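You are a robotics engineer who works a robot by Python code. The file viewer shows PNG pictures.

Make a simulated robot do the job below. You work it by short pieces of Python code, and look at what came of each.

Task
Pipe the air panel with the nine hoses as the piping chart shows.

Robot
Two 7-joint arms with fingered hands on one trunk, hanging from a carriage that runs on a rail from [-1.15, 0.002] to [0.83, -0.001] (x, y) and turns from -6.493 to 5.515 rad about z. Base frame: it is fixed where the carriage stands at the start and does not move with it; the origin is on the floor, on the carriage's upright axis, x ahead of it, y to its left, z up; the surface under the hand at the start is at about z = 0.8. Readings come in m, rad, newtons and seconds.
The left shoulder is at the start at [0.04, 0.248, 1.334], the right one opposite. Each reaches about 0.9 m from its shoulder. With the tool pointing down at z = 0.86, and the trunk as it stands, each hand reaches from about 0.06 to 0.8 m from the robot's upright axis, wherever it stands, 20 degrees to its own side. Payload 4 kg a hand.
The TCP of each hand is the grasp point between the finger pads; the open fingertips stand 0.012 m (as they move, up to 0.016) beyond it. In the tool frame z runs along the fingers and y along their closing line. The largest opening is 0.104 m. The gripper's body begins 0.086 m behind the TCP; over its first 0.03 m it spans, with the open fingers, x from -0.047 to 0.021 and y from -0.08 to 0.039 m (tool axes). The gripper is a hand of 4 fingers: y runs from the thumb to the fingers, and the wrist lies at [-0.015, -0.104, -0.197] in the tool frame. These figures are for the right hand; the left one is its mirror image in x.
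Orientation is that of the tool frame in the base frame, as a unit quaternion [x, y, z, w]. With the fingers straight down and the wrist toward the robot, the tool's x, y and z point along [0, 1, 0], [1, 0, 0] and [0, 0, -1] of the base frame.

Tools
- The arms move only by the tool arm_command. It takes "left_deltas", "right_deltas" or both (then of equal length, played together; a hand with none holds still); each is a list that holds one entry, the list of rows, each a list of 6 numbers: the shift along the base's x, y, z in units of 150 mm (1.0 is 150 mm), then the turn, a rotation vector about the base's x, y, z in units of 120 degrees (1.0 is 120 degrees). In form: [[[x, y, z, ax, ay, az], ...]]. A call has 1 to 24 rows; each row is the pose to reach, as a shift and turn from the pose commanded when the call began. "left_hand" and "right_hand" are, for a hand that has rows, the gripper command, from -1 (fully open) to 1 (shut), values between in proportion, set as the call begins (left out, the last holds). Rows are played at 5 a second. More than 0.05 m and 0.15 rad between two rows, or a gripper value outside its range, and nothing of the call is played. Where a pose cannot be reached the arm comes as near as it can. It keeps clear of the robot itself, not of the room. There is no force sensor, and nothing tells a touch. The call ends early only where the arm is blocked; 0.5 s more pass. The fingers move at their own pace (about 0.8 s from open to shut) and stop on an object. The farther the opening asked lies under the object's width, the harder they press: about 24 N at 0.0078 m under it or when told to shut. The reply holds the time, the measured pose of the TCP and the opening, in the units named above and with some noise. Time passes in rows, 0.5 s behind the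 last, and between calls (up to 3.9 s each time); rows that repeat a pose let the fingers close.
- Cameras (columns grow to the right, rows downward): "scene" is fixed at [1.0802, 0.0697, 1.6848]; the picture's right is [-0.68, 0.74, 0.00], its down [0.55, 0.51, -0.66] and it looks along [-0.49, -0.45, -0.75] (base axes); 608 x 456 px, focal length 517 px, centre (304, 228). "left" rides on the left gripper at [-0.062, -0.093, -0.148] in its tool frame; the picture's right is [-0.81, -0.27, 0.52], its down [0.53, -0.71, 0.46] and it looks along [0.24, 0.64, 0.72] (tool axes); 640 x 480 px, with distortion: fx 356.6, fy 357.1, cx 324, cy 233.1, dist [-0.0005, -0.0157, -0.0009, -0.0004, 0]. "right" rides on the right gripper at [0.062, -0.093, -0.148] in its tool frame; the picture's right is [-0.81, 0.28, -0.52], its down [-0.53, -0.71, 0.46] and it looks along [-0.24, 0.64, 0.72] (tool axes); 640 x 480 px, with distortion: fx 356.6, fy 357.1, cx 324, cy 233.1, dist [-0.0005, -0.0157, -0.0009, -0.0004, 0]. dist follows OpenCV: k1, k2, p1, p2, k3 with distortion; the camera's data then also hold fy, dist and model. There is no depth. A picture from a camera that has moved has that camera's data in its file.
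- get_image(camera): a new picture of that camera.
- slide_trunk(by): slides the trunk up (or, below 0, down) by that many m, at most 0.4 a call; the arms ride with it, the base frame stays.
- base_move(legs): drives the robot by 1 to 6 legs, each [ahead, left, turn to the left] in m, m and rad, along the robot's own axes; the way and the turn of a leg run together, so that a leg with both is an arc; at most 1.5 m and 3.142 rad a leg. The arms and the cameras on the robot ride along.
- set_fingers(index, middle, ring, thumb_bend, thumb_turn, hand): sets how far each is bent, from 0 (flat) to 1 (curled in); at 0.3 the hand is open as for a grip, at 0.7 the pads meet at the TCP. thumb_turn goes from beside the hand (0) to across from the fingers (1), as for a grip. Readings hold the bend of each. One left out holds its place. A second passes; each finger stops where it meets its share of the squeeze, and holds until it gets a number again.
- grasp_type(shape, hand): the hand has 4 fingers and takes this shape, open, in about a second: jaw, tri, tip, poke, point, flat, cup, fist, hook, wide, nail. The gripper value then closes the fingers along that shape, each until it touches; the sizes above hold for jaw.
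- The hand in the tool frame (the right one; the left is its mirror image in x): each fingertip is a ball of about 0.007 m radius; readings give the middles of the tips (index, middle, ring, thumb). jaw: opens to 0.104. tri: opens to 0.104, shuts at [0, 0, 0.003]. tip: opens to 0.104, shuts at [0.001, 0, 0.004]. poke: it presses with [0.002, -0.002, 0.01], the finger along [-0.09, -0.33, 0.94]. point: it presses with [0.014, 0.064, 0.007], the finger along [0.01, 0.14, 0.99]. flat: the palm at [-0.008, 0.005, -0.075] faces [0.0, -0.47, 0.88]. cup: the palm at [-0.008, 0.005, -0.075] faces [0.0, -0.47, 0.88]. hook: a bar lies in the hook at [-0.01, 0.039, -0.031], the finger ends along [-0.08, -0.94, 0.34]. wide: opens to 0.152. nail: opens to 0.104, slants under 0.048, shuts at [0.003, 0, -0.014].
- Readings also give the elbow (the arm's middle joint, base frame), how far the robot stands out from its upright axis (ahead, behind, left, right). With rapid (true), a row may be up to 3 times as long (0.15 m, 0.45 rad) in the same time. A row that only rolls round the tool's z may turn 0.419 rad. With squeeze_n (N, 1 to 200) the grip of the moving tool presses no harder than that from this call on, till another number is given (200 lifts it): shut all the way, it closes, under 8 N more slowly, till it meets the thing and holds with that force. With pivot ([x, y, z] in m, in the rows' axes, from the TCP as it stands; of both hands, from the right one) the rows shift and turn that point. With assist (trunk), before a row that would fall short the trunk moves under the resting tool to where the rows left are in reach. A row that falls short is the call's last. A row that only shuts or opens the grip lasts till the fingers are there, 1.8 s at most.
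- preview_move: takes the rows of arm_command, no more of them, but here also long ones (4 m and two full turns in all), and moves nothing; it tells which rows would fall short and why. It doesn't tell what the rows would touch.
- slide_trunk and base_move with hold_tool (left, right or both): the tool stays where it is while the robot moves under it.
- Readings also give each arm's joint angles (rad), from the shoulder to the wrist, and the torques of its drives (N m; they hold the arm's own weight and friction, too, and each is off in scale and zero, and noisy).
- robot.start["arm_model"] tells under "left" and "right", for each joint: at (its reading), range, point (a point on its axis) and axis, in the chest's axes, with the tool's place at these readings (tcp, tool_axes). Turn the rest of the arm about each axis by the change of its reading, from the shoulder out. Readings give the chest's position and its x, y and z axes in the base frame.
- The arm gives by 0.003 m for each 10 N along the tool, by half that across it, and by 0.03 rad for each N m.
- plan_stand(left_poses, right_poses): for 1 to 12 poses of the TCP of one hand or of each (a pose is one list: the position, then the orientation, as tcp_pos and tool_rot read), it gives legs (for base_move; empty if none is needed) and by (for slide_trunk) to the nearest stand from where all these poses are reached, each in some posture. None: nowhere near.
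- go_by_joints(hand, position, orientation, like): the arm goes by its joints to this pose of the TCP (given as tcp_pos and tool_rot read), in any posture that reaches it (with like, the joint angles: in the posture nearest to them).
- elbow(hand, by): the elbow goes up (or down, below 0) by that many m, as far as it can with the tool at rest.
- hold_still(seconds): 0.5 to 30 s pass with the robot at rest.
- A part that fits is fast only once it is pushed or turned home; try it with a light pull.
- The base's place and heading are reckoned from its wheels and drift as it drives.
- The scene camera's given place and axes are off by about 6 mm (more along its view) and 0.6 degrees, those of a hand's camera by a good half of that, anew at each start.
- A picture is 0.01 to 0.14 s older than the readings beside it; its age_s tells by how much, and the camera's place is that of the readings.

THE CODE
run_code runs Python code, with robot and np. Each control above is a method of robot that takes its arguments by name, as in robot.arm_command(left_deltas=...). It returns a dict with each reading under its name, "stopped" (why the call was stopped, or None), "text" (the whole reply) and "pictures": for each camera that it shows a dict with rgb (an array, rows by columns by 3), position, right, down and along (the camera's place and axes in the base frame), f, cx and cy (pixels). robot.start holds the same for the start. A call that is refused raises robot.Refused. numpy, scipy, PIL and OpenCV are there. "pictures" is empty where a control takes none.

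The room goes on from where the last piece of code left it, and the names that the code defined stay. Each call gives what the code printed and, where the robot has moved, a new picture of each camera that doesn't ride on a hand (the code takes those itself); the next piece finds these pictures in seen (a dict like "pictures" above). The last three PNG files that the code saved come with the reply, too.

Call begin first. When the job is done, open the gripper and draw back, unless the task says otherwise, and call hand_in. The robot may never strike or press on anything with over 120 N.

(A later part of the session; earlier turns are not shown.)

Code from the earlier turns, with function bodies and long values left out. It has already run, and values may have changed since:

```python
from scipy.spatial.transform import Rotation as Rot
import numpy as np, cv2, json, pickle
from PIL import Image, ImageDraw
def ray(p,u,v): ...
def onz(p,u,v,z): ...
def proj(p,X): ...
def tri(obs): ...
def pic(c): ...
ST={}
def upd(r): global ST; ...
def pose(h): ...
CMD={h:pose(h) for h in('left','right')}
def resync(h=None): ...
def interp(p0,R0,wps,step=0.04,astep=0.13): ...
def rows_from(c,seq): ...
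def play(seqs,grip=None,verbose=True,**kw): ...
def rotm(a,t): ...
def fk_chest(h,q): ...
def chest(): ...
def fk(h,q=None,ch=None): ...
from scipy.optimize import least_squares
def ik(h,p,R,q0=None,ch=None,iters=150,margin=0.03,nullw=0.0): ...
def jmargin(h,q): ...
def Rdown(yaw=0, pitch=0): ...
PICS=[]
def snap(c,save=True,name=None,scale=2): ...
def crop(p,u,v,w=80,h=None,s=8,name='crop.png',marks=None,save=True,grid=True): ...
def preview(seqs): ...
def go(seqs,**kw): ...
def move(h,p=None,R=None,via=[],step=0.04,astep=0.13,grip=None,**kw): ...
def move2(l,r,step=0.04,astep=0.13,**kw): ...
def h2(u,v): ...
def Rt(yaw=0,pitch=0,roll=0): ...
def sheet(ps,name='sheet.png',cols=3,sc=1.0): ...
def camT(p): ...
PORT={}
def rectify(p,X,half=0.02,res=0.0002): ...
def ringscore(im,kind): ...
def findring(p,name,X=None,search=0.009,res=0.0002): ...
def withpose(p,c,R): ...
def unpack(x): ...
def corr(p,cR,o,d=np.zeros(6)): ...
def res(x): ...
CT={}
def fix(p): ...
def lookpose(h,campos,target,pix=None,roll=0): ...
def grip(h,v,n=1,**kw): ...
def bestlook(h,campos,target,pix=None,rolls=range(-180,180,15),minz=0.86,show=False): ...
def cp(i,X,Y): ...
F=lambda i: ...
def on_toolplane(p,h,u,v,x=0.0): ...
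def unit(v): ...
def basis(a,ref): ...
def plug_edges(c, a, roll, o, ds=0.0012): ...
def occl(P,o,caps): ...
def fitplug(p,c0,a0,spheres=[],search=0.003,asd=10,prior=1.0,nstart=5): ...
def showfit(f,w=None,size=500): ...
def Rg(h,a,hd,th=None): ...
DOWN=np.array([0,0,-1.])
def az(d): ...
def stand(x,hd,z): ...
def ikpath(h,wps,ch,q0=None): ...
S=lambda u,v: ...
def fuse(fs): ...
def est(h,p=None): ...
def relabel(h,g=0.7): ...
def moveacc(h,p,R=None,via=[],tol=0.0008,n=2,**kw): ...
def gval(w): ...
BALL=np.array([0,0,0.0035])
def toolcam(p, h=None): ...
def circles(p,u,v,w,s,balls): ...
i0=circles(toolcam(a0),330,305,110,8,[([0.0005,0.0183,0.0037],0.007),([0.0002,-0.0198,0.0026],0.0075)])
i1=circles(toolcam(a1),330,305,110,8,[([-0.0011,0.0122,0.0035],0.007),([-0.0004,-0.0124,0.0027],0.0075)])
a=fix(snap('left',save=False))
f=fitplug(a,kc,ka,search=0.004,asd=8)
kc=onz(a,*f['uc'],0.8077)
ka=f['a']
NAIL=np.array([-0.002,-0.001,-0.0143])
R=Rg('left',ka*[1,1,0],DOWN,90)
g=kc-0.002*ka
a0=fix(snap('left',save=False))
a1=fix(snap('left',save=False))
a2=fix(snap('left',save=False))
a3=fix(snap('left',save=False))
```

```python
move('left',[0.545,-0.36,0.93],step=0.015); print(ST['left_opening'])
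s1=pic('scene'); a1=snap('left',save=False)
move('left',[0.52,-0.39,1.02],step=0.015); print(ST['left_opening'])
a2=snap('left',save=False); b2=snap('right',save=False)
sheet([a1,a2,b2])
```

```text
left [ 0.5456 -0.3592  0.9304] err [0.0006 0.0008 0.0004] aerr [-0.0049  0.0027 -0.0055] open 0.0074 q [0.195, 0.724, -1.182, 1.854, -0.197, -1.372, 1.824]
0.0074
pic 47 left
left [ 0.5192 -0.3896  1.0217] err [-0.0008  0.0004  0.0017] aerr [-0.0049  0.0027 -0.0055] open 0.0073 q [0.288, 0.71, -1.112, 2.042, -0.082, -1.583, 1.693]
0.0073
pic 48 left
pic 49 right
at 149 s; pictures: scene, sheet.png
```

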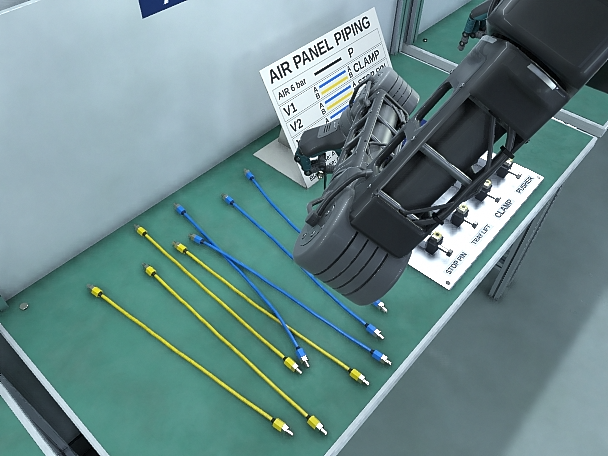

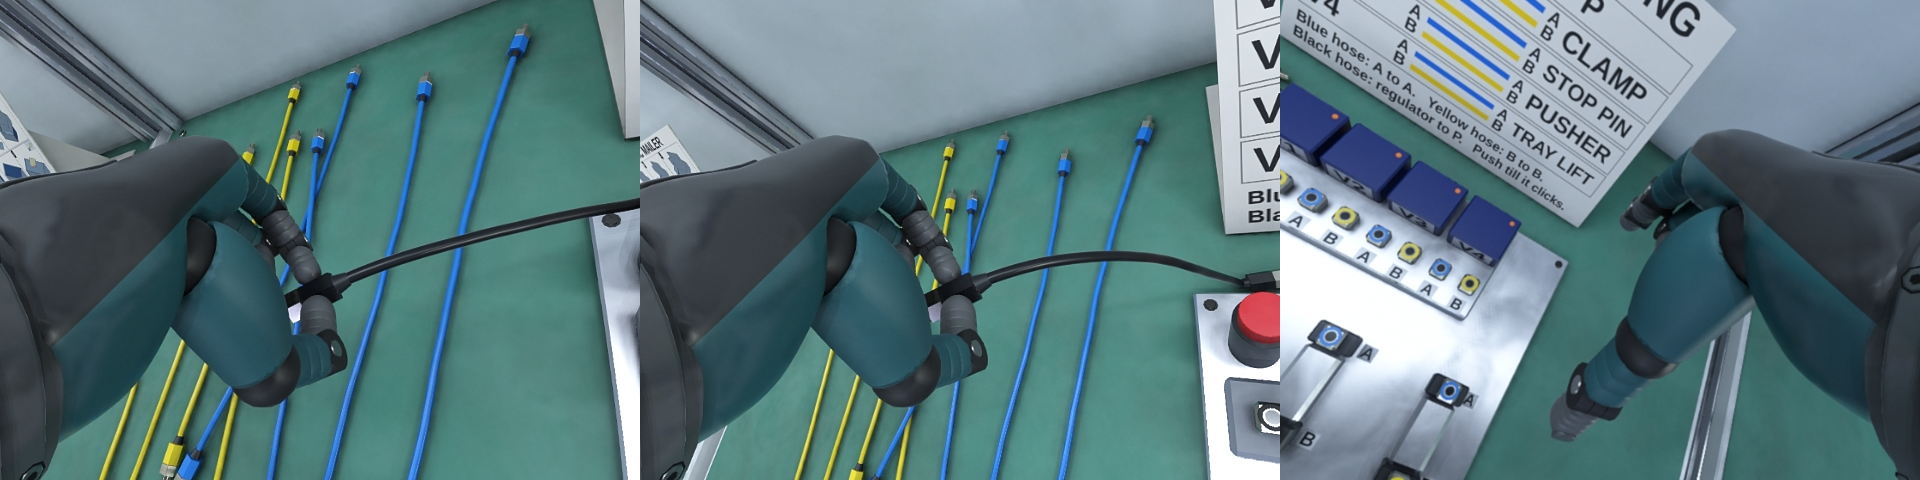

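```python
move('left',[0.50,-0.44,1.10],step=0.015); print(ST['left_opening'])
move('left',[0.52,-0.44,1.16],step=0.015); print(ST['left_opening'])
p,R=bestlook('right',[0.10,-0.33,1.08],[0.45,-0.46,1.02],show=True)
move('right',p,R)
a=snap('left',scale=1); b=snap('right',scale=1)
```

```text
left [ 0.4983 -0.4399  1.1021] err [-0.0017  0.0001  0.0021] aerr [-0.003   0.0033 -0.0055] open 0.0073 q [0.438, 0.628, -1.028, 2.08, 0.047, -1.749, 1.562]
0.0073
left [ 0.5213 -0.4416  1.1622] err [ 0.0013 -0.0016  0.0022] aerr [-0.0049  0.0027 -0.0055] open 0.0073 q [0.489, 0.695, -0.941, 2.208, 0.155, -1.85, 1.51]
0.0073
(np.float64(2.546986427738847), array([ 0.2339, -0.4075,  0.9791]), Rotation.from_matrix(array([[ 0.2769,  0.1381,  0.9509],
                            [ 0.0436, -0.9904,  0.1311],
                            [ 0.9599,  0.0051, -0.2802]])), 60, array([ 0.5532,  0.7984, -1.6097,  1.2928,  0.5763,  0.6747,  1.6028]))
right [ 0.2348 -0.4046  0.9785] err [ 0.0009  0.0029 -0.0006] aerr [ 0.005  -0.0031 -0.0012] open 0.1018 q [0.52, 0.796, -1.562, 1.288, 0.531, 0.668, 1.63]
pic 50 left
pic 51 right
at 156 s; pictures: scene, left.png, right.png
```

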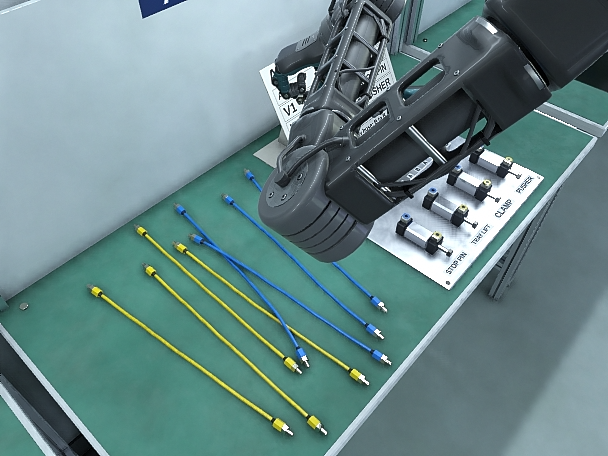

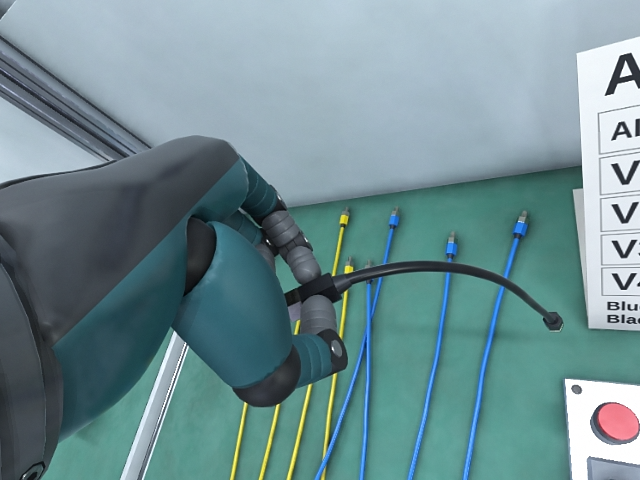

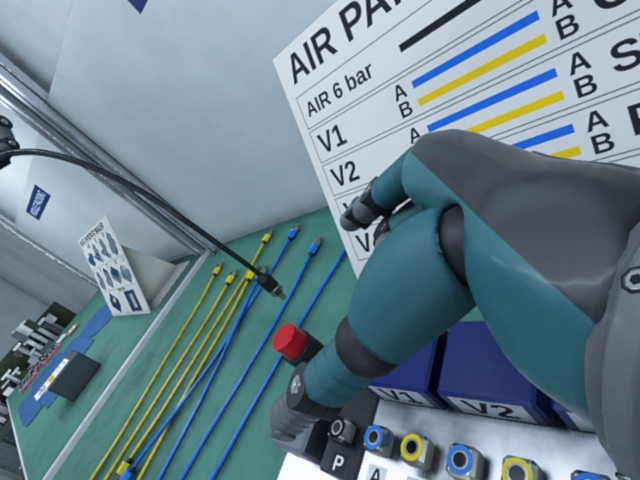

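```python
a,b=fix(a),fix(b)
X,e=tri([(a,553,321),(b,270,285)]); print(X,e)
o,d=ray(b,205,233); 
f=fitplug(b,X,[0,-0.1,-1],search=0.003,asd=20); print(f['c'],f['a'],f['score'])
f2=fitplug(a,X,f['a'],search=0.003,asd=20); print(f2['c'],f2['a'],f2['score'])
print(fuse([f,f2]))
sheet([showfit(f),showfit(f2)])
```

```text
[ 0.4286 -0.493   0.913 ] [array([-3.4, 12. ]), array([ 4.4, -9.8])]
[ 0.4264 -0.4959  0.9115] [ 0.358  -0.1276 -0.925 ] 0.09525002932423104
[ 0.4245 -0.5031  0.9154] [-0.0317 -0.2333 -0.9719] 0.15375113960873354
(array([ 0.426 , -0.5001,  0.912 ]), array([-0.1428,  0.004 , -0.9897]), np.float64(4.1))
at 156 s; pictures: sheet.png
```

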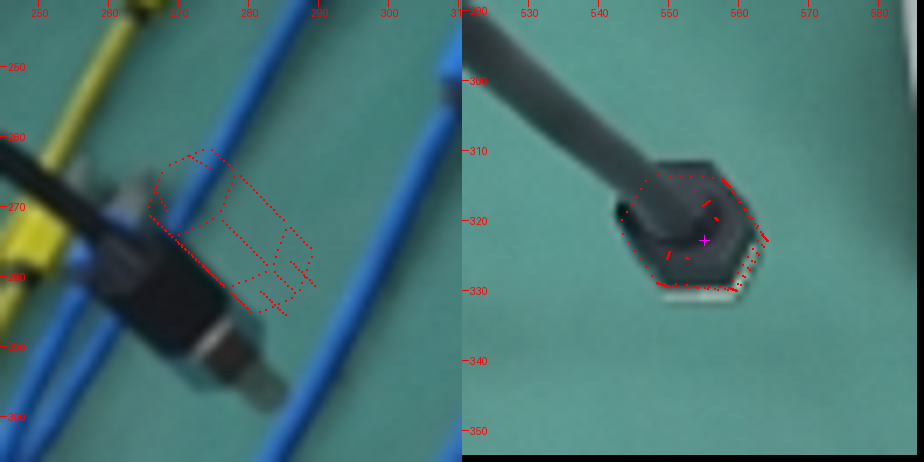

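```python
ims=[]
for k in range(4):
    for i in range(5):
        p=pic('left'); ims.append(crop(p,553,321,90,90,2,save=False))
    r=upd(robot.hold_still(seconds=4)); print(ST['time'])
sheet(ims,cols=5)
```

```text
160.4
165.7
169.7
173.7
at 174 s; pictures: scene, sheet.png
```

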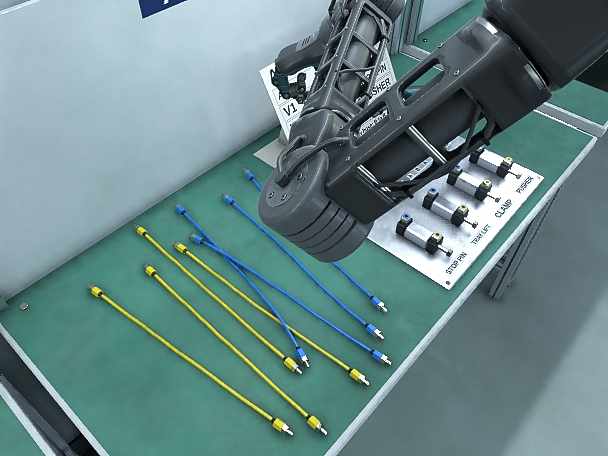

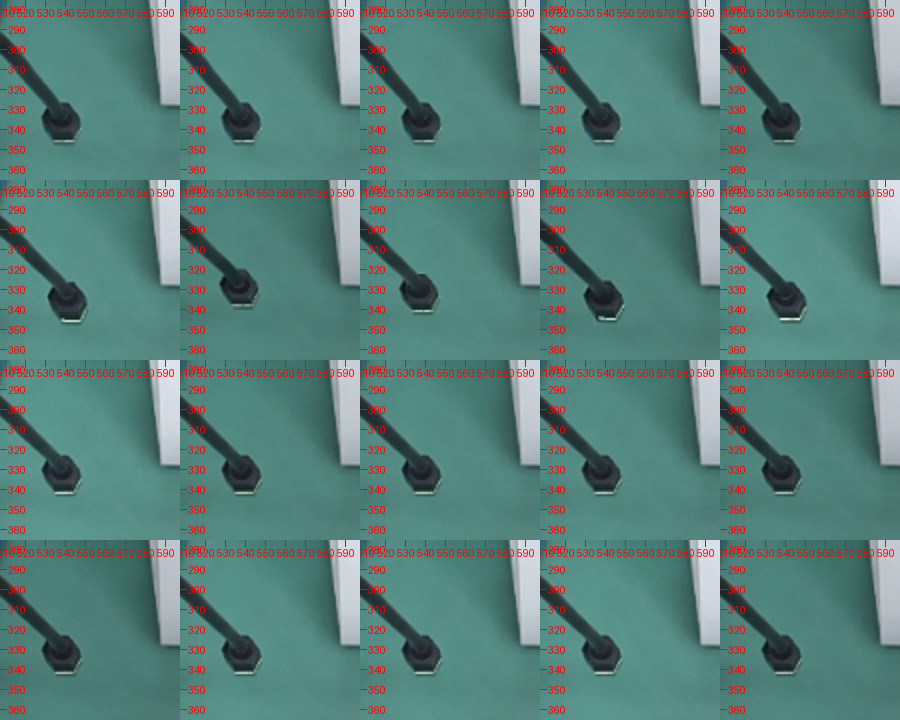

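```python
def smooth(p0,R0,p1,R1,n):
    rv=(R1*R0.inv()).as_rotvec(); out=[]
    for i in range(1,n+1):
        t=i/n; t=t*t*(3-2*t); out.append((p0+(np.array(p1)-p0)*t,Rot.from_rotvec(rv*t)*R0))
    return out
def nrows(c,p,R,step,astep): return int(max(2,np.ceil(1.5*np.linalg.norm(np.array(p)-c[0])/step),np.ceil(1.5*(R*c[1].inv()).magnitude()/astep)))
def glide(step=0.03,astep=0.12,verbose=True,**tg):
    tg={h:(np.array(v[0],float),v[1] if v[1] is not None else CMD[h][1]) for h,v in tg.items()}
    n=max(nrows(CMD[h],*v,step,astep) for h,v in tg.items())
    return go({h:smooth(*CMD[h],*v,n) for h,v in tg.items()},verbose=verbose)
Rr=Rg('right',DOWN,az(-35))
move('right',[0.20,-0.30,1.05],Rr)
upd(robot.grasp_type(shape='tri',hand='right')); grip('right',gval(0.04))
glide(left=([0.46,-0.38,1.23],Rt(0,-40,0)))
upd(robot.hold_still(seconds=12)); print(ST['left_opening'])
a=fix(snap('left',scale=1)); b=fix(snap('right',scale=1))
```

```text
right [ 0.1993 -0.2973  1.0501] err [-0.0007  0.0027  0.0001] aerr [ 0.0032 -0.0037 -0.001 ] open 0.1018 q [-0.949, -0.129, -0.086, 2.267, 0.12, -0.408, 0.66]
left [ 0.4588 -0.382   1.2296] err [-0.0012 -0.002  -0.0004] aerr [-0.0042  0.0005 -0.0044] open 0.0065 q [0.457, 0.881, -1.449, 2.512, -0.791, -1.546, 1.477]
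0.0065
pic 52 left
pic 53 right
at 194 s; pictures: scene, left.png, right.png
```

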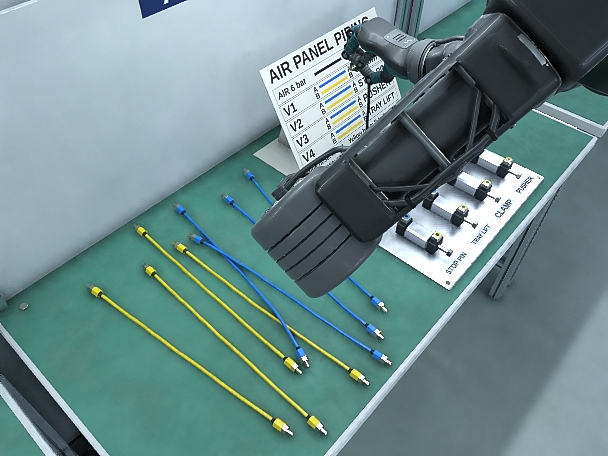

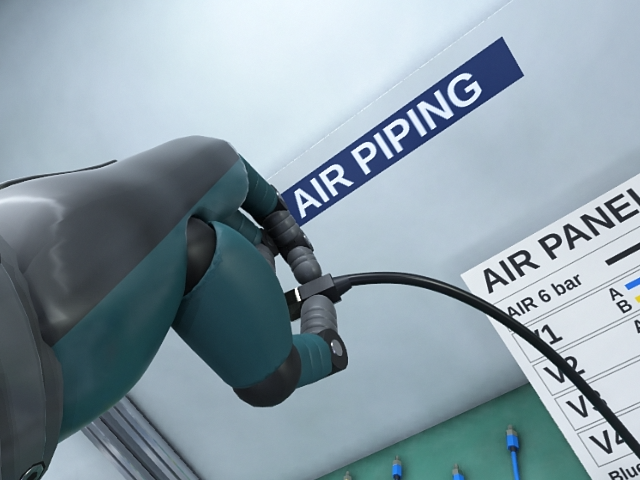

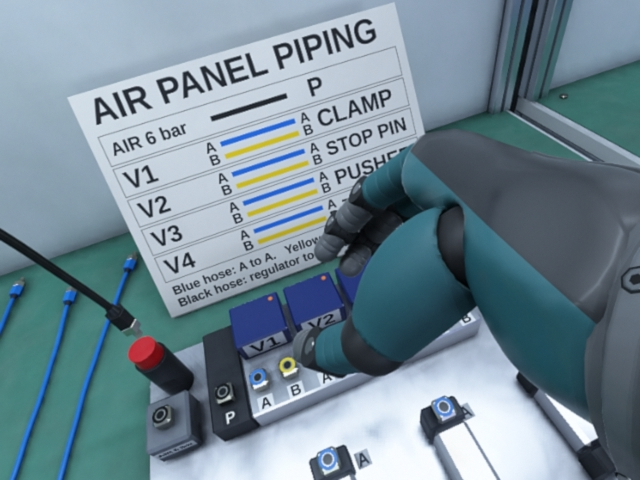

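```python
o,d=ray(b,122,319); X0=o+d*(-0.385-o[1])/d[1]; print(X0)
move('right',X0+[-0.09,0.0,0.0],Rg('right',DOWN,az(-10),55),verbose=False)
b1=fix(snap('right',save=False))
move('right',X0+[-0.06,0.05,0.0],Rg('right',DOWN,az(-50),50),verbose=False)
b2=fix(snap('right',save=False))
sheet([crop(x,*proj(x,X0),160,160,4,save=False) for x in(b,b1,b2)])
```

```text
[ 0.3456 -0.385   0.992 ]
pic 54 right
pic 55 right
at 199 s; pictures: scene, sheet.png
```

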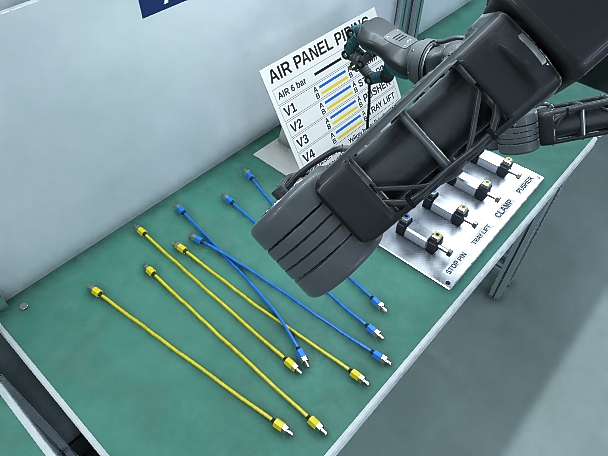

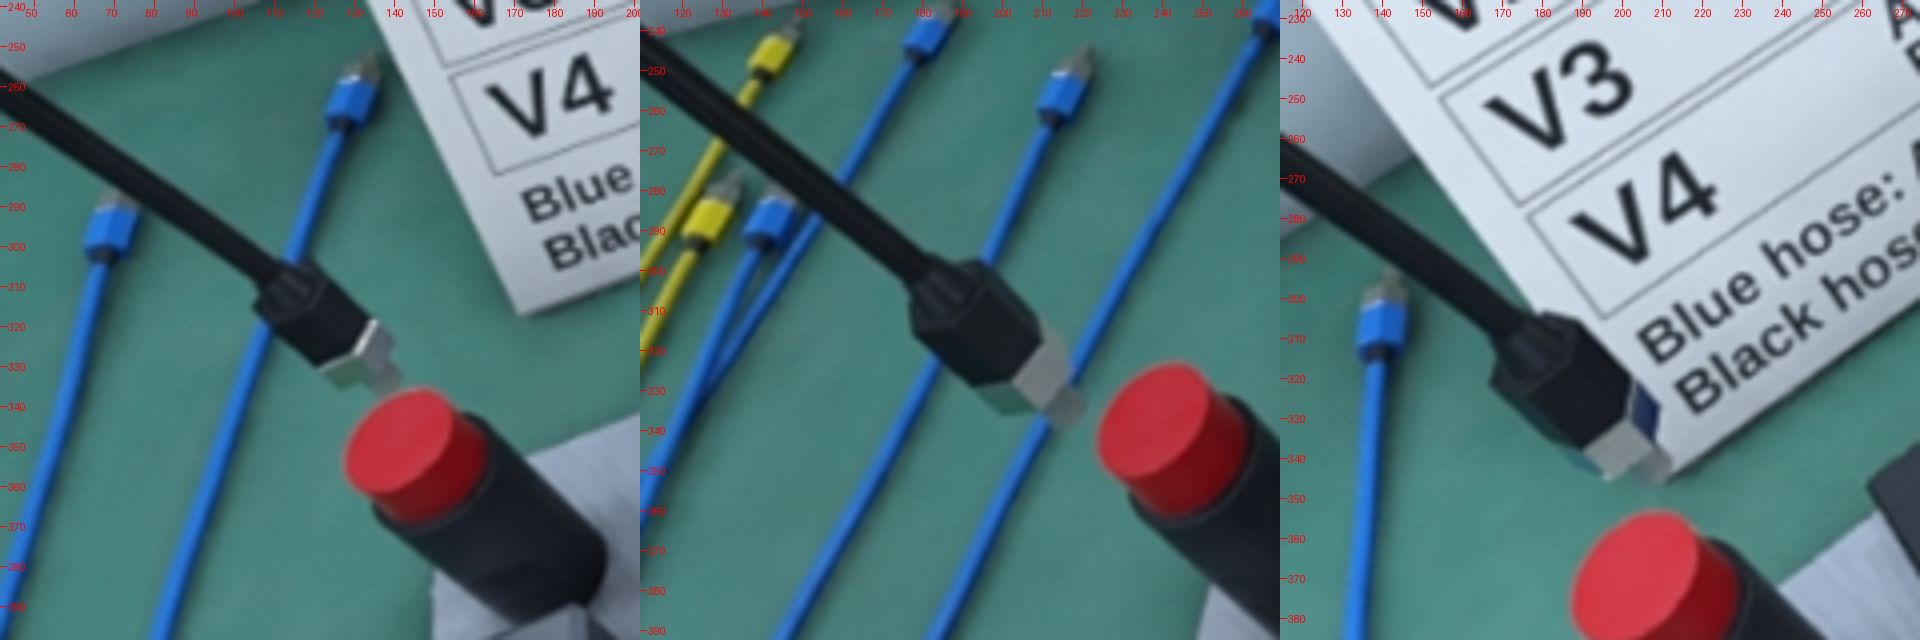

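```python
X1,e=tri([(b,122,319),(b1,197,316),(b2,189,326)]); print(X1,e)
fs=[fitplug(x,X1,[-0.15,0,-1],search=0.003,asd=10) for x in(b,b1,b2)]
c,a,e=fuse(fs); print(c,a,e)
def corner_dir(f):
    e1,e2=basis(f['a'],f['p']['position']-f['c']); return np.cos(f['roll'])*e1+np.sin(f['roll'])*e2
def hexroll(fs,a,ref=np.array([1.,0,0])):
    e1,e2=basis(a,ref); z=0; L=[]
    for f in fs:
        d=corner_dir(f); t=np.arctan2(d@e2,d@e1); z+=f['score']*np.exp(6j*t); L.append(round(np.degrees(t)%60))
    t=np.angle(z)/6
    return np.cos(t)*e1+np.sin(t)*e2,L
print([ (f['a'],round(f['score'],2)) for f in fs],hexroll(fs,a))
sheet([showfit(f) for f in fs])
```

```text
[ 0.3578 -0.3972  0.974 ] [array([-1.3,  4.8]), array([ 1.7, -1.7]), array([-0.9, -4. ])]
[ 0.3565 -0.3961  0.9756] [-0.0177  0.0086 -0.9998] 4.3
[(array([ 0.0494, -0.0831, -0.9953]), np.float64(0.2)), (array([ 0.0136, -0.0013, -0.9999]), np.float64(0.18)), (array([ 0.0038, -0.1124, -0.9937]), np.float64(0.22))] (array([ 0.9986, -0.049 , -0.0181]), [58, 56, 18])
at 199 s; pictures: sheet.png
```

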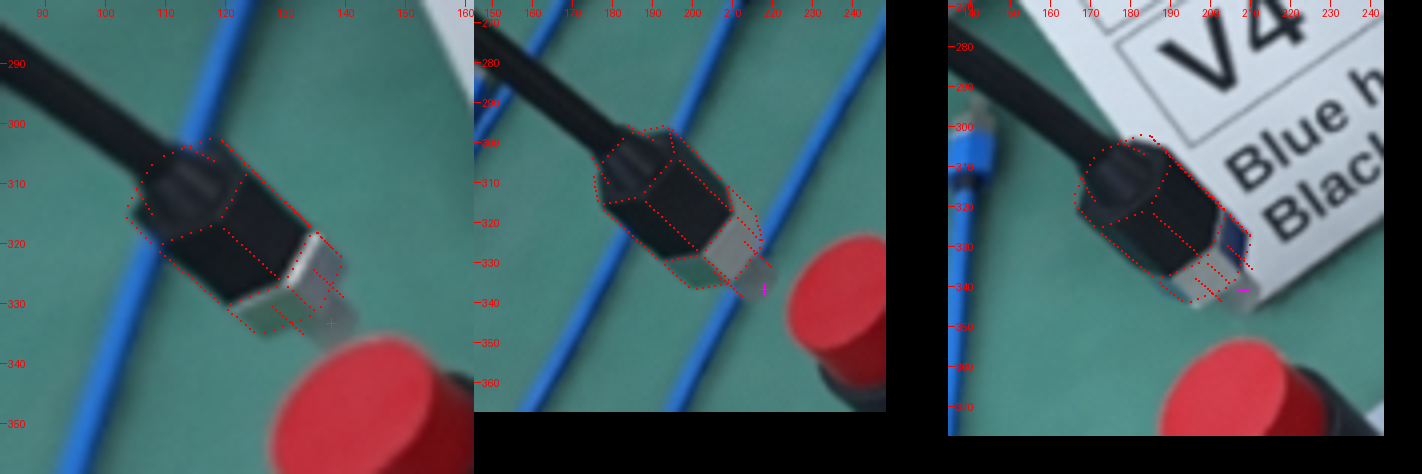

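```python
PANEL_SHIFT=np.zeros(3)
def pnp(p,verbose=False,skip=(),search=0.006,sp=0.001,sr=0.003):
    # p: fix()ed picture; refine its pose against the port rings
    ob=[]
    for n in PORT:
        if n in skip or n in PLUGGED: continue
        f=findring(p,n,search=search)
        if f and f[1]>(0.75 if n in('PP','RG') else 0.8): ob.append((n,f[0]))
    if len(ob)<1:
        print('pnp: no rings'); q=dict(p); q['nring']=0; return q
    c,R=camT(p); X=np.array([PORT[n] for n,_ in ob]); U=np.array([u for _,u in ob])
    def mk(x): return withpose(p,c+x[:3]*1e-3,Rot.from_rotvec(x[3:]*1e-3)*R)
    def rs(x): return np.r_[((np.atleast_2d(proj(mk(x),X))-U)/0.15).ravel(),x[:3]/(sp*1e3),x[3:]/(sr*1e3)]
    s=least_squares(rs,np.zeros(6),loss='soft_l1',f_scale=2)
    q=mk(s.x); q['nring']=len(ob); q['dpose']=s.x
    if verbose: print('pnp',len(ob),'d',s.x.round(1),'rms',np.sqrt(np.mean(s.fun[:-6]**2)).round(2)*.15)
    return q
PLUGGED=set()
for x in(b,b1,b2): pnp(x,True)
upd(robot.hold_still(seconds=10))
b3=pnp(fix(snap('right',save=False)),True)
move('right',X0+[-0.09,0.0,0.0],Rg('right',DOWN,az(-10),55),verbose=False)
upd(robot.hold_still(seconds=10))
b4=pnp(fix(snap('right',save=False)),True)
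fs=[fitplug(x,c,[-0.05,0,-1],search=0.0045,asd=10) for x in(b3,b4)]
print(fuse(fs),[f['uc'] for f in fs],[ (f['a'],round(f['score'],2)) for f in fs],hexroll(fs,a))
sheet([showfit(f) for f in fs])
```

```text
pnp 6 d [-0.6  0.2  0.3  1.9 -1.  -0.1] rms 0.1005
pnp 7 d [-0.4 -0.4 -1.8  0.2 -0.7  0.8] rms 0.06
pnp 3 d [ 0.   0.   0.3  0.6 -0.6  1.7] rms 0.056999999999999995
pic 56 right
pnp 3 d [ 0.1  0.  -0.   1.  -0.3  2.3] rms 0.0495
pic 57 right
pnp 7 d [-0.3 -0.4 -0.6 -0.5 -1.   1. ] rms 0.056999999999999995
(array([ 0.356 , -0.3996,  0.9749]), array([-0.0105,  0.0197, -0.9998]), np.float64(0.2)) [array([189.7402, 315.3868]), array([198.9084, 309.0023])] [(array([ 0.009 , -0.0983, -0.9951]), np.float64(0.21)), (array([ 0.1015, -0.053 , -0.9934]), np.float64(0.17))] (array([ 0.889 , -0.4575, -0.0197]), [19, 44])
at 221 s; pictures: scene, sheet.png
```

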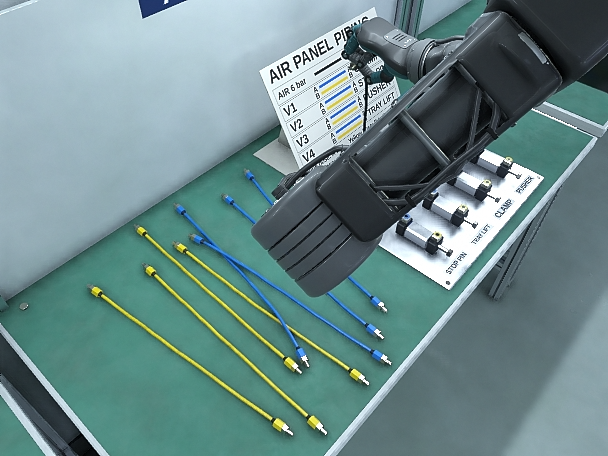

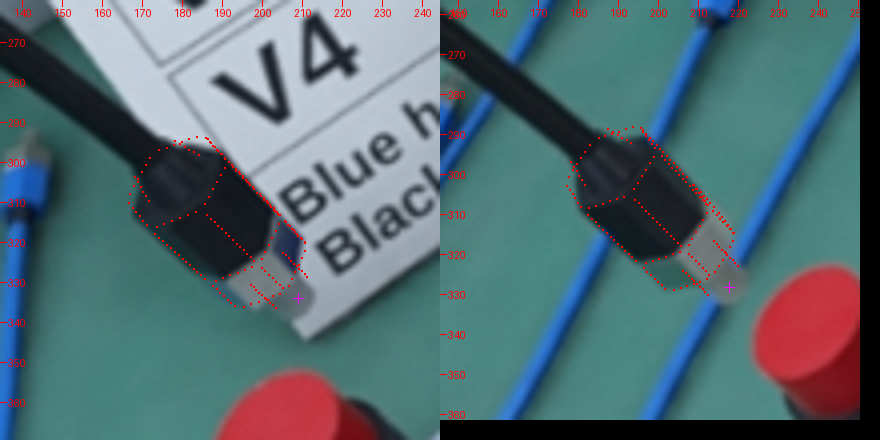

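```python
c,a,_=fuse(fs); a=unit([0,-0.02,-1])
TRI=np.array([0,0,0.0037])
Rr=Rg('right',a,az(-30))
gp=c-0.003*a
pre=gp-Rr.apply(TRI+[0,0,0.035])
glide(right=(pre,Rr)); relabel('right')
ims=[]
for k in range(4):
    p=fix(pic('right')); ims.append(crop(p,*proj(p,c),70,70,6,save=False,marks=[proj(p,c)]))
    upd(robot.hold_still(seconds=3.3))
sheet(ims,cols=4)
```

```text
right [ 0.3319 -0.3839  1.005 ] err [-0.0017  0.0021 -0.0014] aerr [ 0.0048 -0.0001 -0.0022] open 0.0384 q [-0.096, 0.476, -0.96, 1.895, -0.675, -0.89, 2.157]
Traceback (most recent call last):
  File "code36", line 10, in <module>
    p=fix(pic('right')); ims.append(crop(p,*proj(p,c),70,70,6,save=False,marks=[proj(p,c)]))
  File "code15", line 14, in fix
    if p['cam']=='scene': return p
       ~^^^^^^^
KeyError: 'cam'
at 223 s; pictures: scene
```

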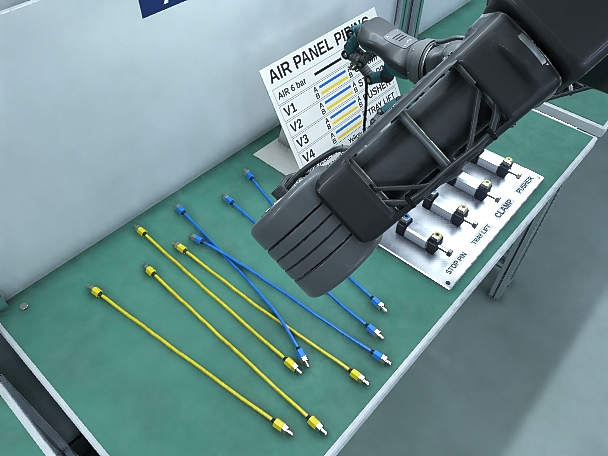

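```python
def shot(c):
    p=pic(c); p['cam']=c; p['tcp']={h:(pose(h)[0].copy(),pose(h)[1].as_quat()) for h in('left','right')}
    return fix(p)
ims=[]
for k in range(4):
    p=shot('right'); ims.append(crop(p,*proj(p,c),70,70,6,save=False,marks=[proj(p,c)]))
    upd(robot.hold_still(seconds=3.3))
sheet(ims,cols=4)
```

```text
at 236 s; pictures: scene, sheet.png
```

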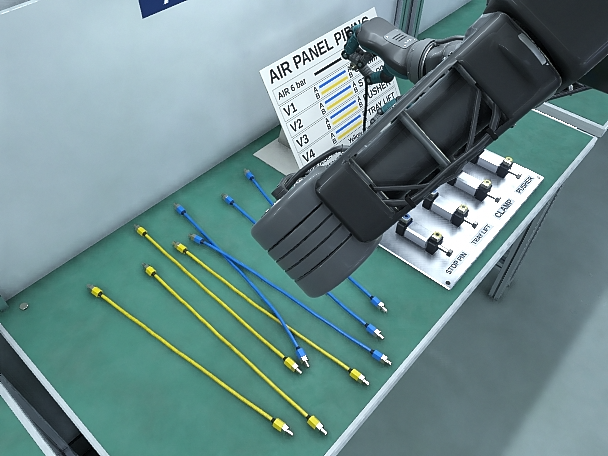

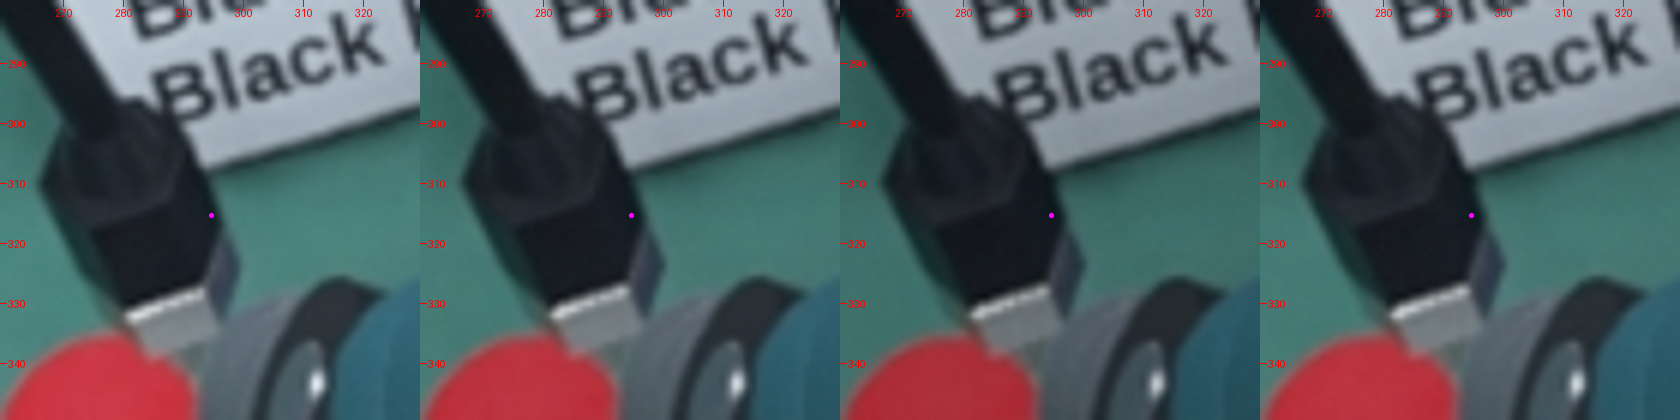

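```python
b5=pnp(shot('right'),True)
for x in(b,b1,b2,b3,b4,b5): print(x['tcp']['left'][0],x['tcp']['left'][1],x['position'])
print(ST['left_opening'],ST['left_fingertips'],ST['chest position'])
print(tri([(b3,189.7,315.4),(b4,198.9,309),(b5,284,317.5)]))
print(tri([(b3,189.7,315.4),(b5,284,317.5)]))
print(tri([(b4,198.9,309),(b5,284,317.5)]))
a2=shot('left')
sheet([crop(x,330,290,120,120,5,save=False) for x in (PICS[46],PICS[50],PICS[52],a2)],cols=4,sc=0.8)
```

```text
pnp 5 d [-0.7  0.  -0.4  0.4  0.7 -0.8] rms 0.048
[ 0.4589 -0.382   1.2295] [ 0.9393 -0.001  -0.001   0.3431] [ 0.2137 -0.1925  1.1992]
[ 0.4588 -0.3824  1.2296] [ 0.9393 -0.001  -0.001   0.3431] [ 0.1909 -0.2749  1.1284]
[ 0.4587 -0.3822  1.2297] [ 0.9393 -0.001  -0.001   0.3431] [ 0.312  -0.2193  1.1335]
[ 0.4589 -0.3822  1.2297] [ 0.9393 -0.001  -0.001   0.3431] [ 0.3122 -0.2193  1.1332]
[ 0.4589 -0.3822  1.2297] [ 0.9393 -0.001  -0.001   0.3431] [ 0.1899 -0.2762  1.1258]
[ 0.4589 -0.3822  1.2297] [ 0.9393 -0.001  -0.001   0.3431] [ 0.3368 -0.2744  1.1538]
0.0057 [[-0.0026, 0.0088, -0.0121], [0.0073, -0.0033, -0.0573], [0.025, -0.0047, -0.0643], [-0.0026, -0.0142, -0.0146]] [0.3461, -0.0008, 1.5142]
(array([ 0.3595, -0.4025,  0.9717]), [array([-3.2,  3.2]), array([ 0.1, -0.6]), array([ 3.8, -1.6])])
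(array([ 0.3598, -0.4044,  0.9699]), [array([-2.8,  3.2]), array([ 3.5, -2.3])])
(array([ 0.3623, -0.4042,  0.969 ]), [array([-0. ,  0.1]), array([-0. , -0.1])])
at 236 s; pictures: sheet.png
```

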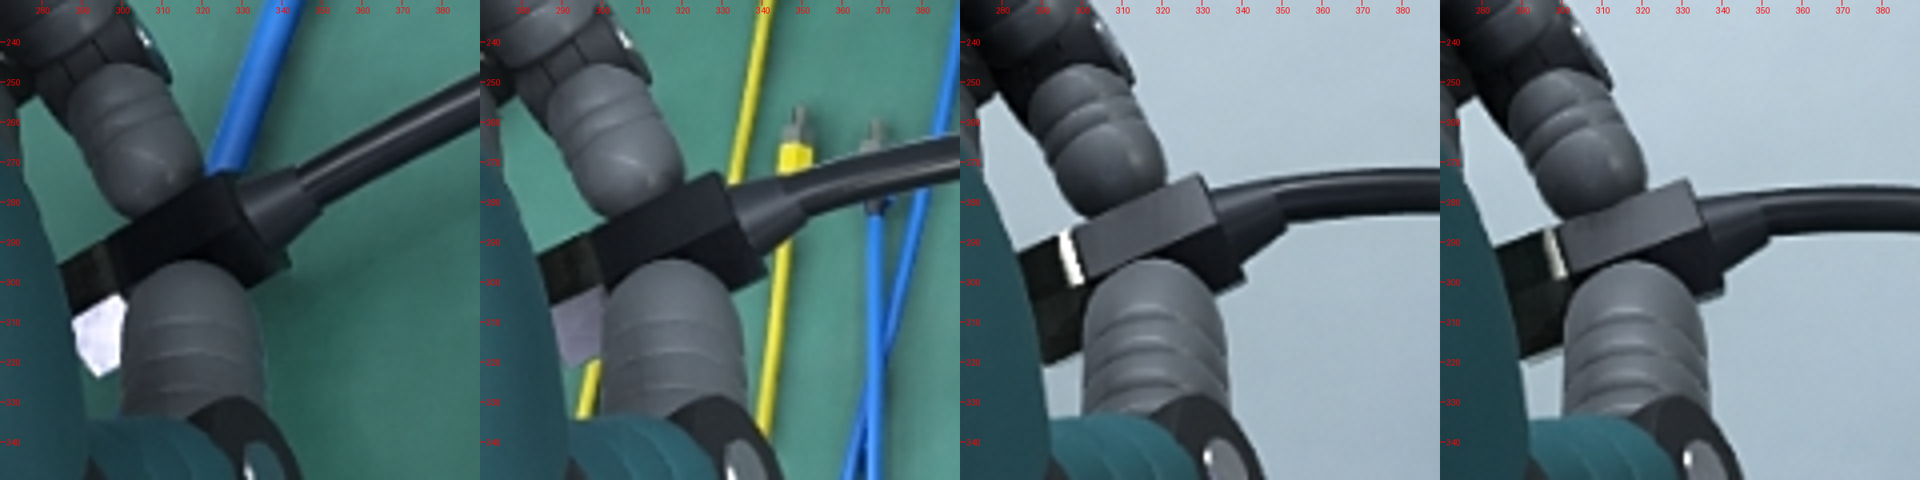

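```python
c=np.array([0.3623,-0.4042,0.969]); gp=c-0.003*a
glide(right=(gp-Rr.apply(TRI+[0,0,0.015]),Rr)); relabel('right')
glide(right=(gp-Rr.apply(TRI),Rr),step=0.01)
b0=shot('right'); print(ST['right_fingertips'])
grip('right',1.0,n=3,squeeze_n=200); print(ST['right_opening'],ST['right_fingertips'],'L',ST['left_opening'])
b1=shot('right')
upd(robot.hold_still(seconds=5)); print(ST['right_opening'],ST['right_fingertips'],'L',ST['left_opening'])
b2=shot('right')
sheet([crop(x,310,300,120,120,5,save=False) for x in (b0,b1,b2)])
```

```text
right [ 0.3513 -0.398   0.9881] err [-0.0002 -0.0004  0.0023] aerr [ 0.0041 -0.0026 -0.0025] open 0.0384 q [-0.063, 0.4, -0.967, 1.784, -0.7, -0.855, 2.171]
right [ 0.3584 -0.4034  0.974 ] err [-0.0018 -0.0006 -0.0007] aerr [ 0.0041 -0.0026 -0.0025] open 0.0384 q [-0.038, 0.367, -0.981, 1.716, -0.719, -0.838, 2.201]
[[0.0084, 0.027, 0.0035], [-0.0092, 0.0271, 0.0043], [-0.0251, -0.0071, -0.0545], [-0.0008, -0.0278, 0.0025]]
0.006 [[0.0034, 0.0115, 0.0049], [-0.0113, 0.0043, 0.0028], [-0.025, -0.0069, -0.0604], [-0.0013, -0.0114, 0.0017]] L 0.006
0.0002 [[0.0091, 0.0093, 0.0051], [-0.009, -0.0029, 0.0014], [-0.0268, -0.0037, -0.0656], [-0.0013, -0.0103, 0.003]] L 0.006
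at 246 s; pictures: scene, sheet.png
```

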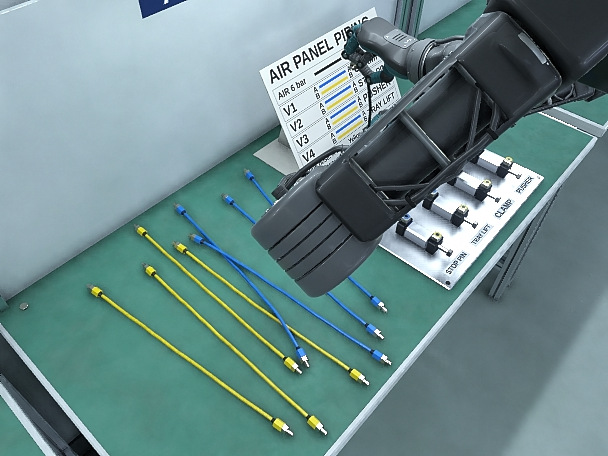

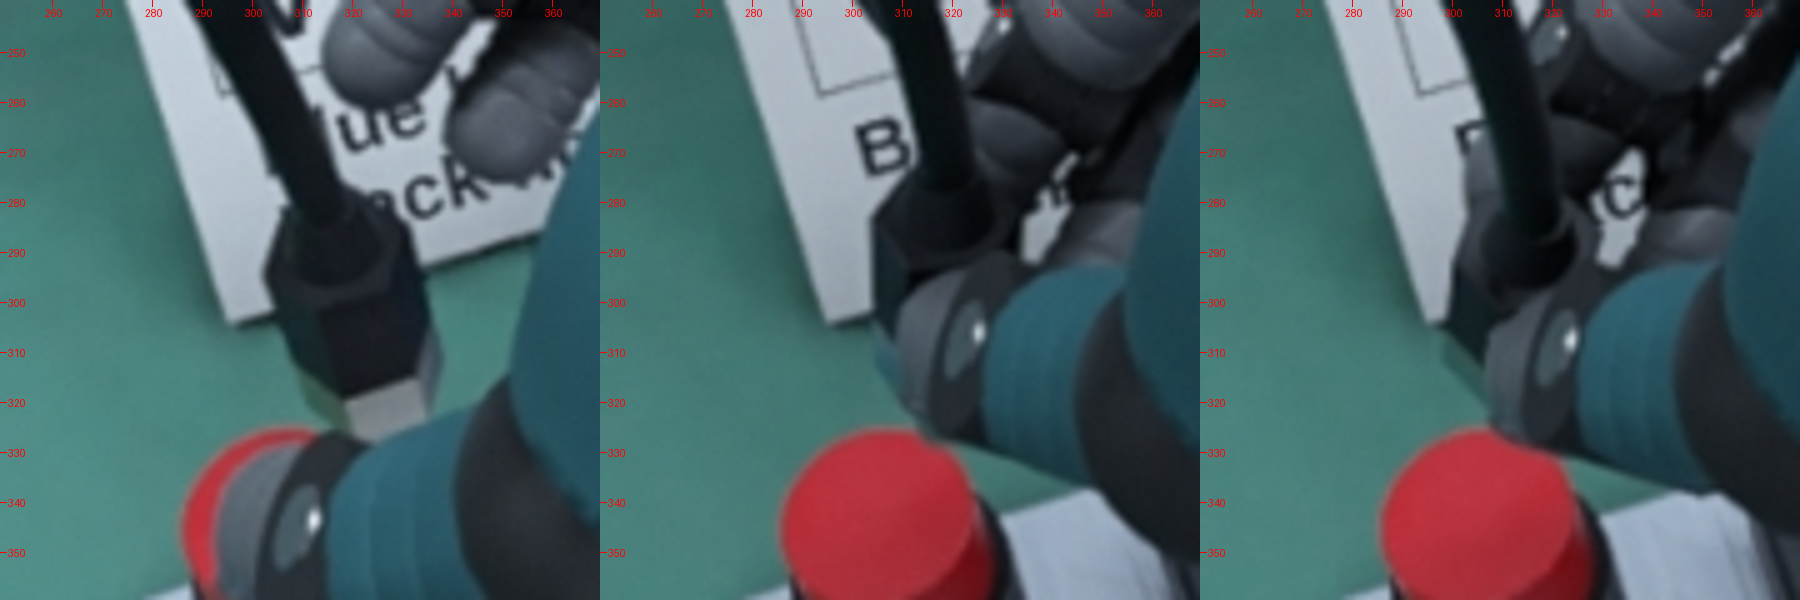

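```python
ims=[]
for k in range(3):
    upd(robot.hold_still(seconds=4)); print(ST['right_opening'],ST['right_bend'],ST['right_fingertips'],'L',ST['left_opening'])
    ims.append(crop(shot('right'),310,300,120,120,5,save=False))
sheet(ims)
print(ST['text'])
```

```text
0.0002 [0.69, 0.73, 1.0, 0.68, 1.0] [[0.0089, 0.0054, 0.0047], [-0.009, -0.0029, 0.0014], [-0.0268, -0.0037, -0.0656], [-0.0007, -0.0116, 0.0026]] L 0.0061
0.0002 [0.69, 0.73, 1.0, 0.68, 1.0] [[0.0089, 0.0068, 0.0051], [-0.009, -0.0029, 0.0014], [-0.0268, -0.0037, -0.0656], [-0.0007, -0.0116, 0.0026]] L 0.006
0.0002 [0.69, 0.73, 1.0, 0.67, 1.0] [[0.0089, 0.0068, 0.0051], [-0.009, -0.0029, 0.0014], [-0.0268, -0.0037, -0.0656], [-0.0004, -0.0112, 0.003]] L 0.0061
time: 262.7
left_tcp_pos: [0.4589, -0.3822, 1.2297]
left_tool_rot: [0.939, -0.001, -0.001, 0.343]
left_opening: 0.0061
left_shape: nail
left_bend: [0.74, 1.0, 1.0, 0.5, 1.0]
left_fingertips: [[-0.0026, 0.0101, -0.0129], [0.0073, -0.0033, -0.0573], [0.025, -0.0047, -0.0643], [-0.0025, -0.0152, -0.0144]]
left_joint angles: [0.456, 0.881, -1.449, 2.51, -0.791, -1.545, 1.478]
left_joint torques: [4.99, 4.54, 4.63, 5.77, -1.01, 0.21, 0.1]
left_elbow: [0.8261, -0.1425, 1.3132]
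right_tcp_pos: [0.3584, -0.4032, 0.9739]
right_tool_rot: [0.9, -0.24, 0.349, 0.1]
right_opening: 0.0002
right_shape: tri
right_bend: [0.69, 0.73, 1.0, 0.67, 1.0]
right_fingertips: [[0.0089, 0.0068, 0.0051], [-0.009, -0.0029, 0.0014], [-0.0268, -0.0037, -0.0656], [-0.0004, -0.0112, 0.003]]
right_joint angles: [-0.038, 0.368, -0.981, 1.716, -0.719, -0.838, 2.199]
right_joint torques: [4.7, -1.12, 1.95, 8.82, -0.63, 0.35, 0.11]
right_elbow: [0.0071, -0.0486, 1.1996]
trunk travel left (down, up): [-0.636, 0.127]
robot x, y, heading: [0.342, 0.0013, -1.567]
stands out: [0.43, 0.094, 0.548, 0.417]
chest position: [0.3461, -0.0008, 1.5147]
chest axes: [[0.0046, -1.0, 0.0], [1.0, 0.0046, 0.0], [0.0, 0.0, 1.0]]
at 263 s; pictures: scene, sheet.png
```

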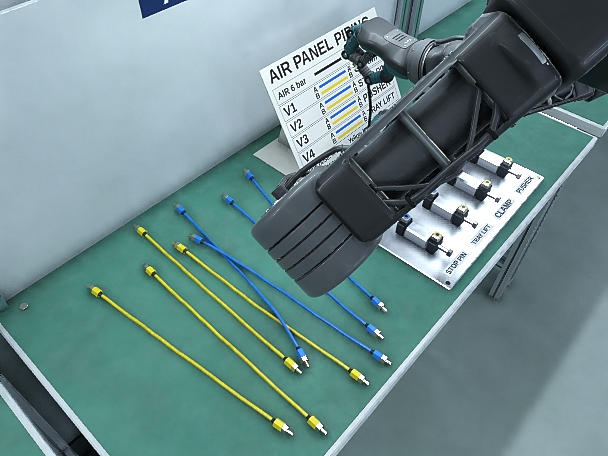

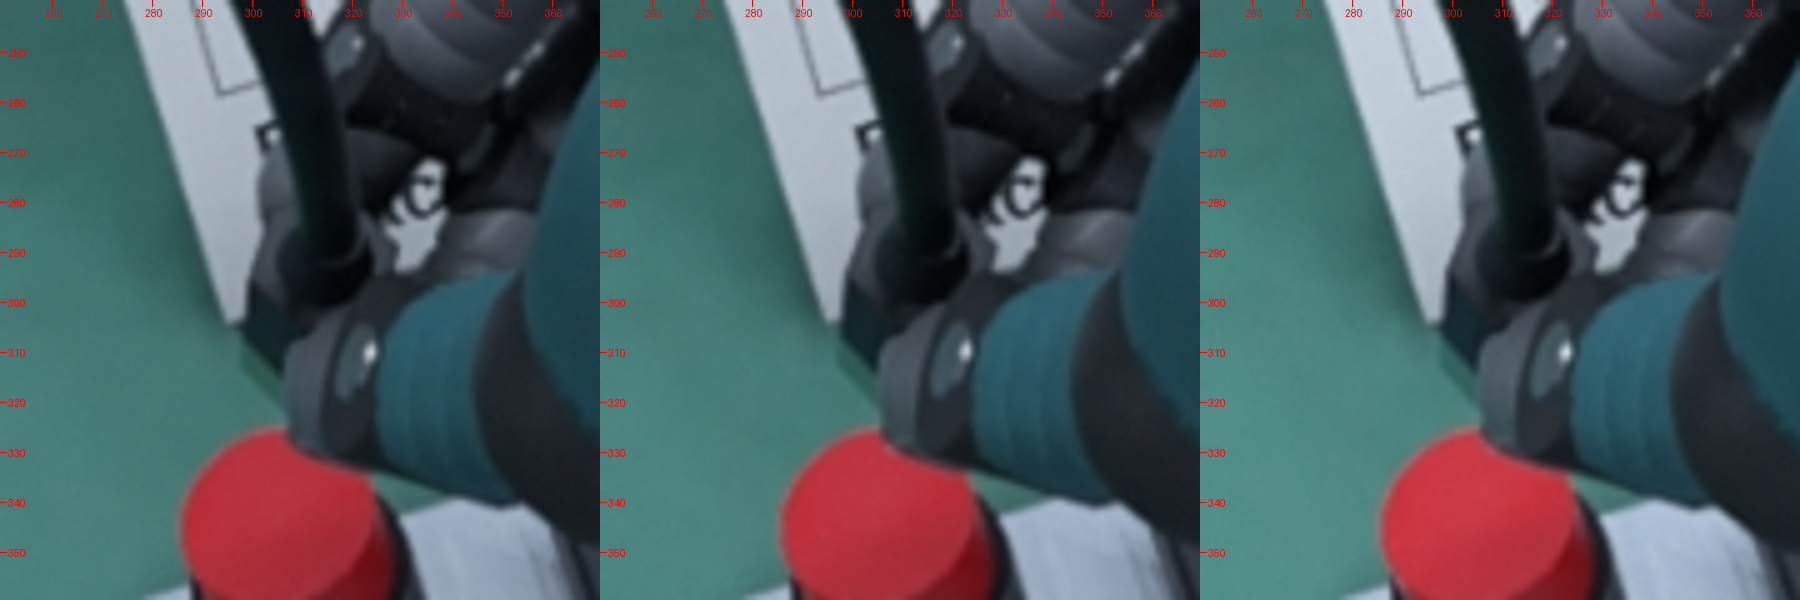

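```python
grip('right',gval(0.04),n=2)
glide(right=(gp-Rr.apply(TRI+[0,0,0.04]),Rr),step=0.015)
upd(robot.grasp_type(shape='tip',hand='right')); grip('right',gval(0.036))
upd(robot.hold_still(seconds=4)); print(ST['left_opening'])
b1=pnp(shot('right'))
glide(right=(gp+[-0.09,0.0,0.0],Rg('right',DOWN,az(0),65)),verbose=False)
b2=pnp(shot('right'))
def bright(p,g=0.5):
    q=dict(p); q['rgb']=(255*(p['rgb']/255.)**g).astype(np.uint8); return q
fs=[fitplug(x,c,a,search=0.006,asd=6,nstart=8) for x in(b1,b2)]
print(fuse(fs),[ (f['a'],round(f['score'],2)) for f in fs],hexroll(fs,a))
sheet([showfit(dict(f,p=bright(f['p'])),size=700) for f in fs])
```

```text
right [ 0.3363 -0.3889  1.0027] err [-0.0007 -0.     -0.0015] aerr [ 0.0041 -0.0026 -0.0025] open 0.0407 q [-0.089, 0.457, -0.958, 1.873, -0.675, -0.881, 2.154]
0.0064
(array([ 0.3629, -0.4013,  0.9712]), array([ 0.0227, -0.0587, -0.998 ]), np.float64(5.6)) [(array([ 0.0115,  0.0103, -0.9999]), np.float64(0.1)), (array([ 0.0686, -0.0798, -0.9944]), np.float64(0.16))] (array([ 0.95  , -0.3123,  0.0062]), [16, 20])
at 275 s; pictures: scene, sheet.png
```

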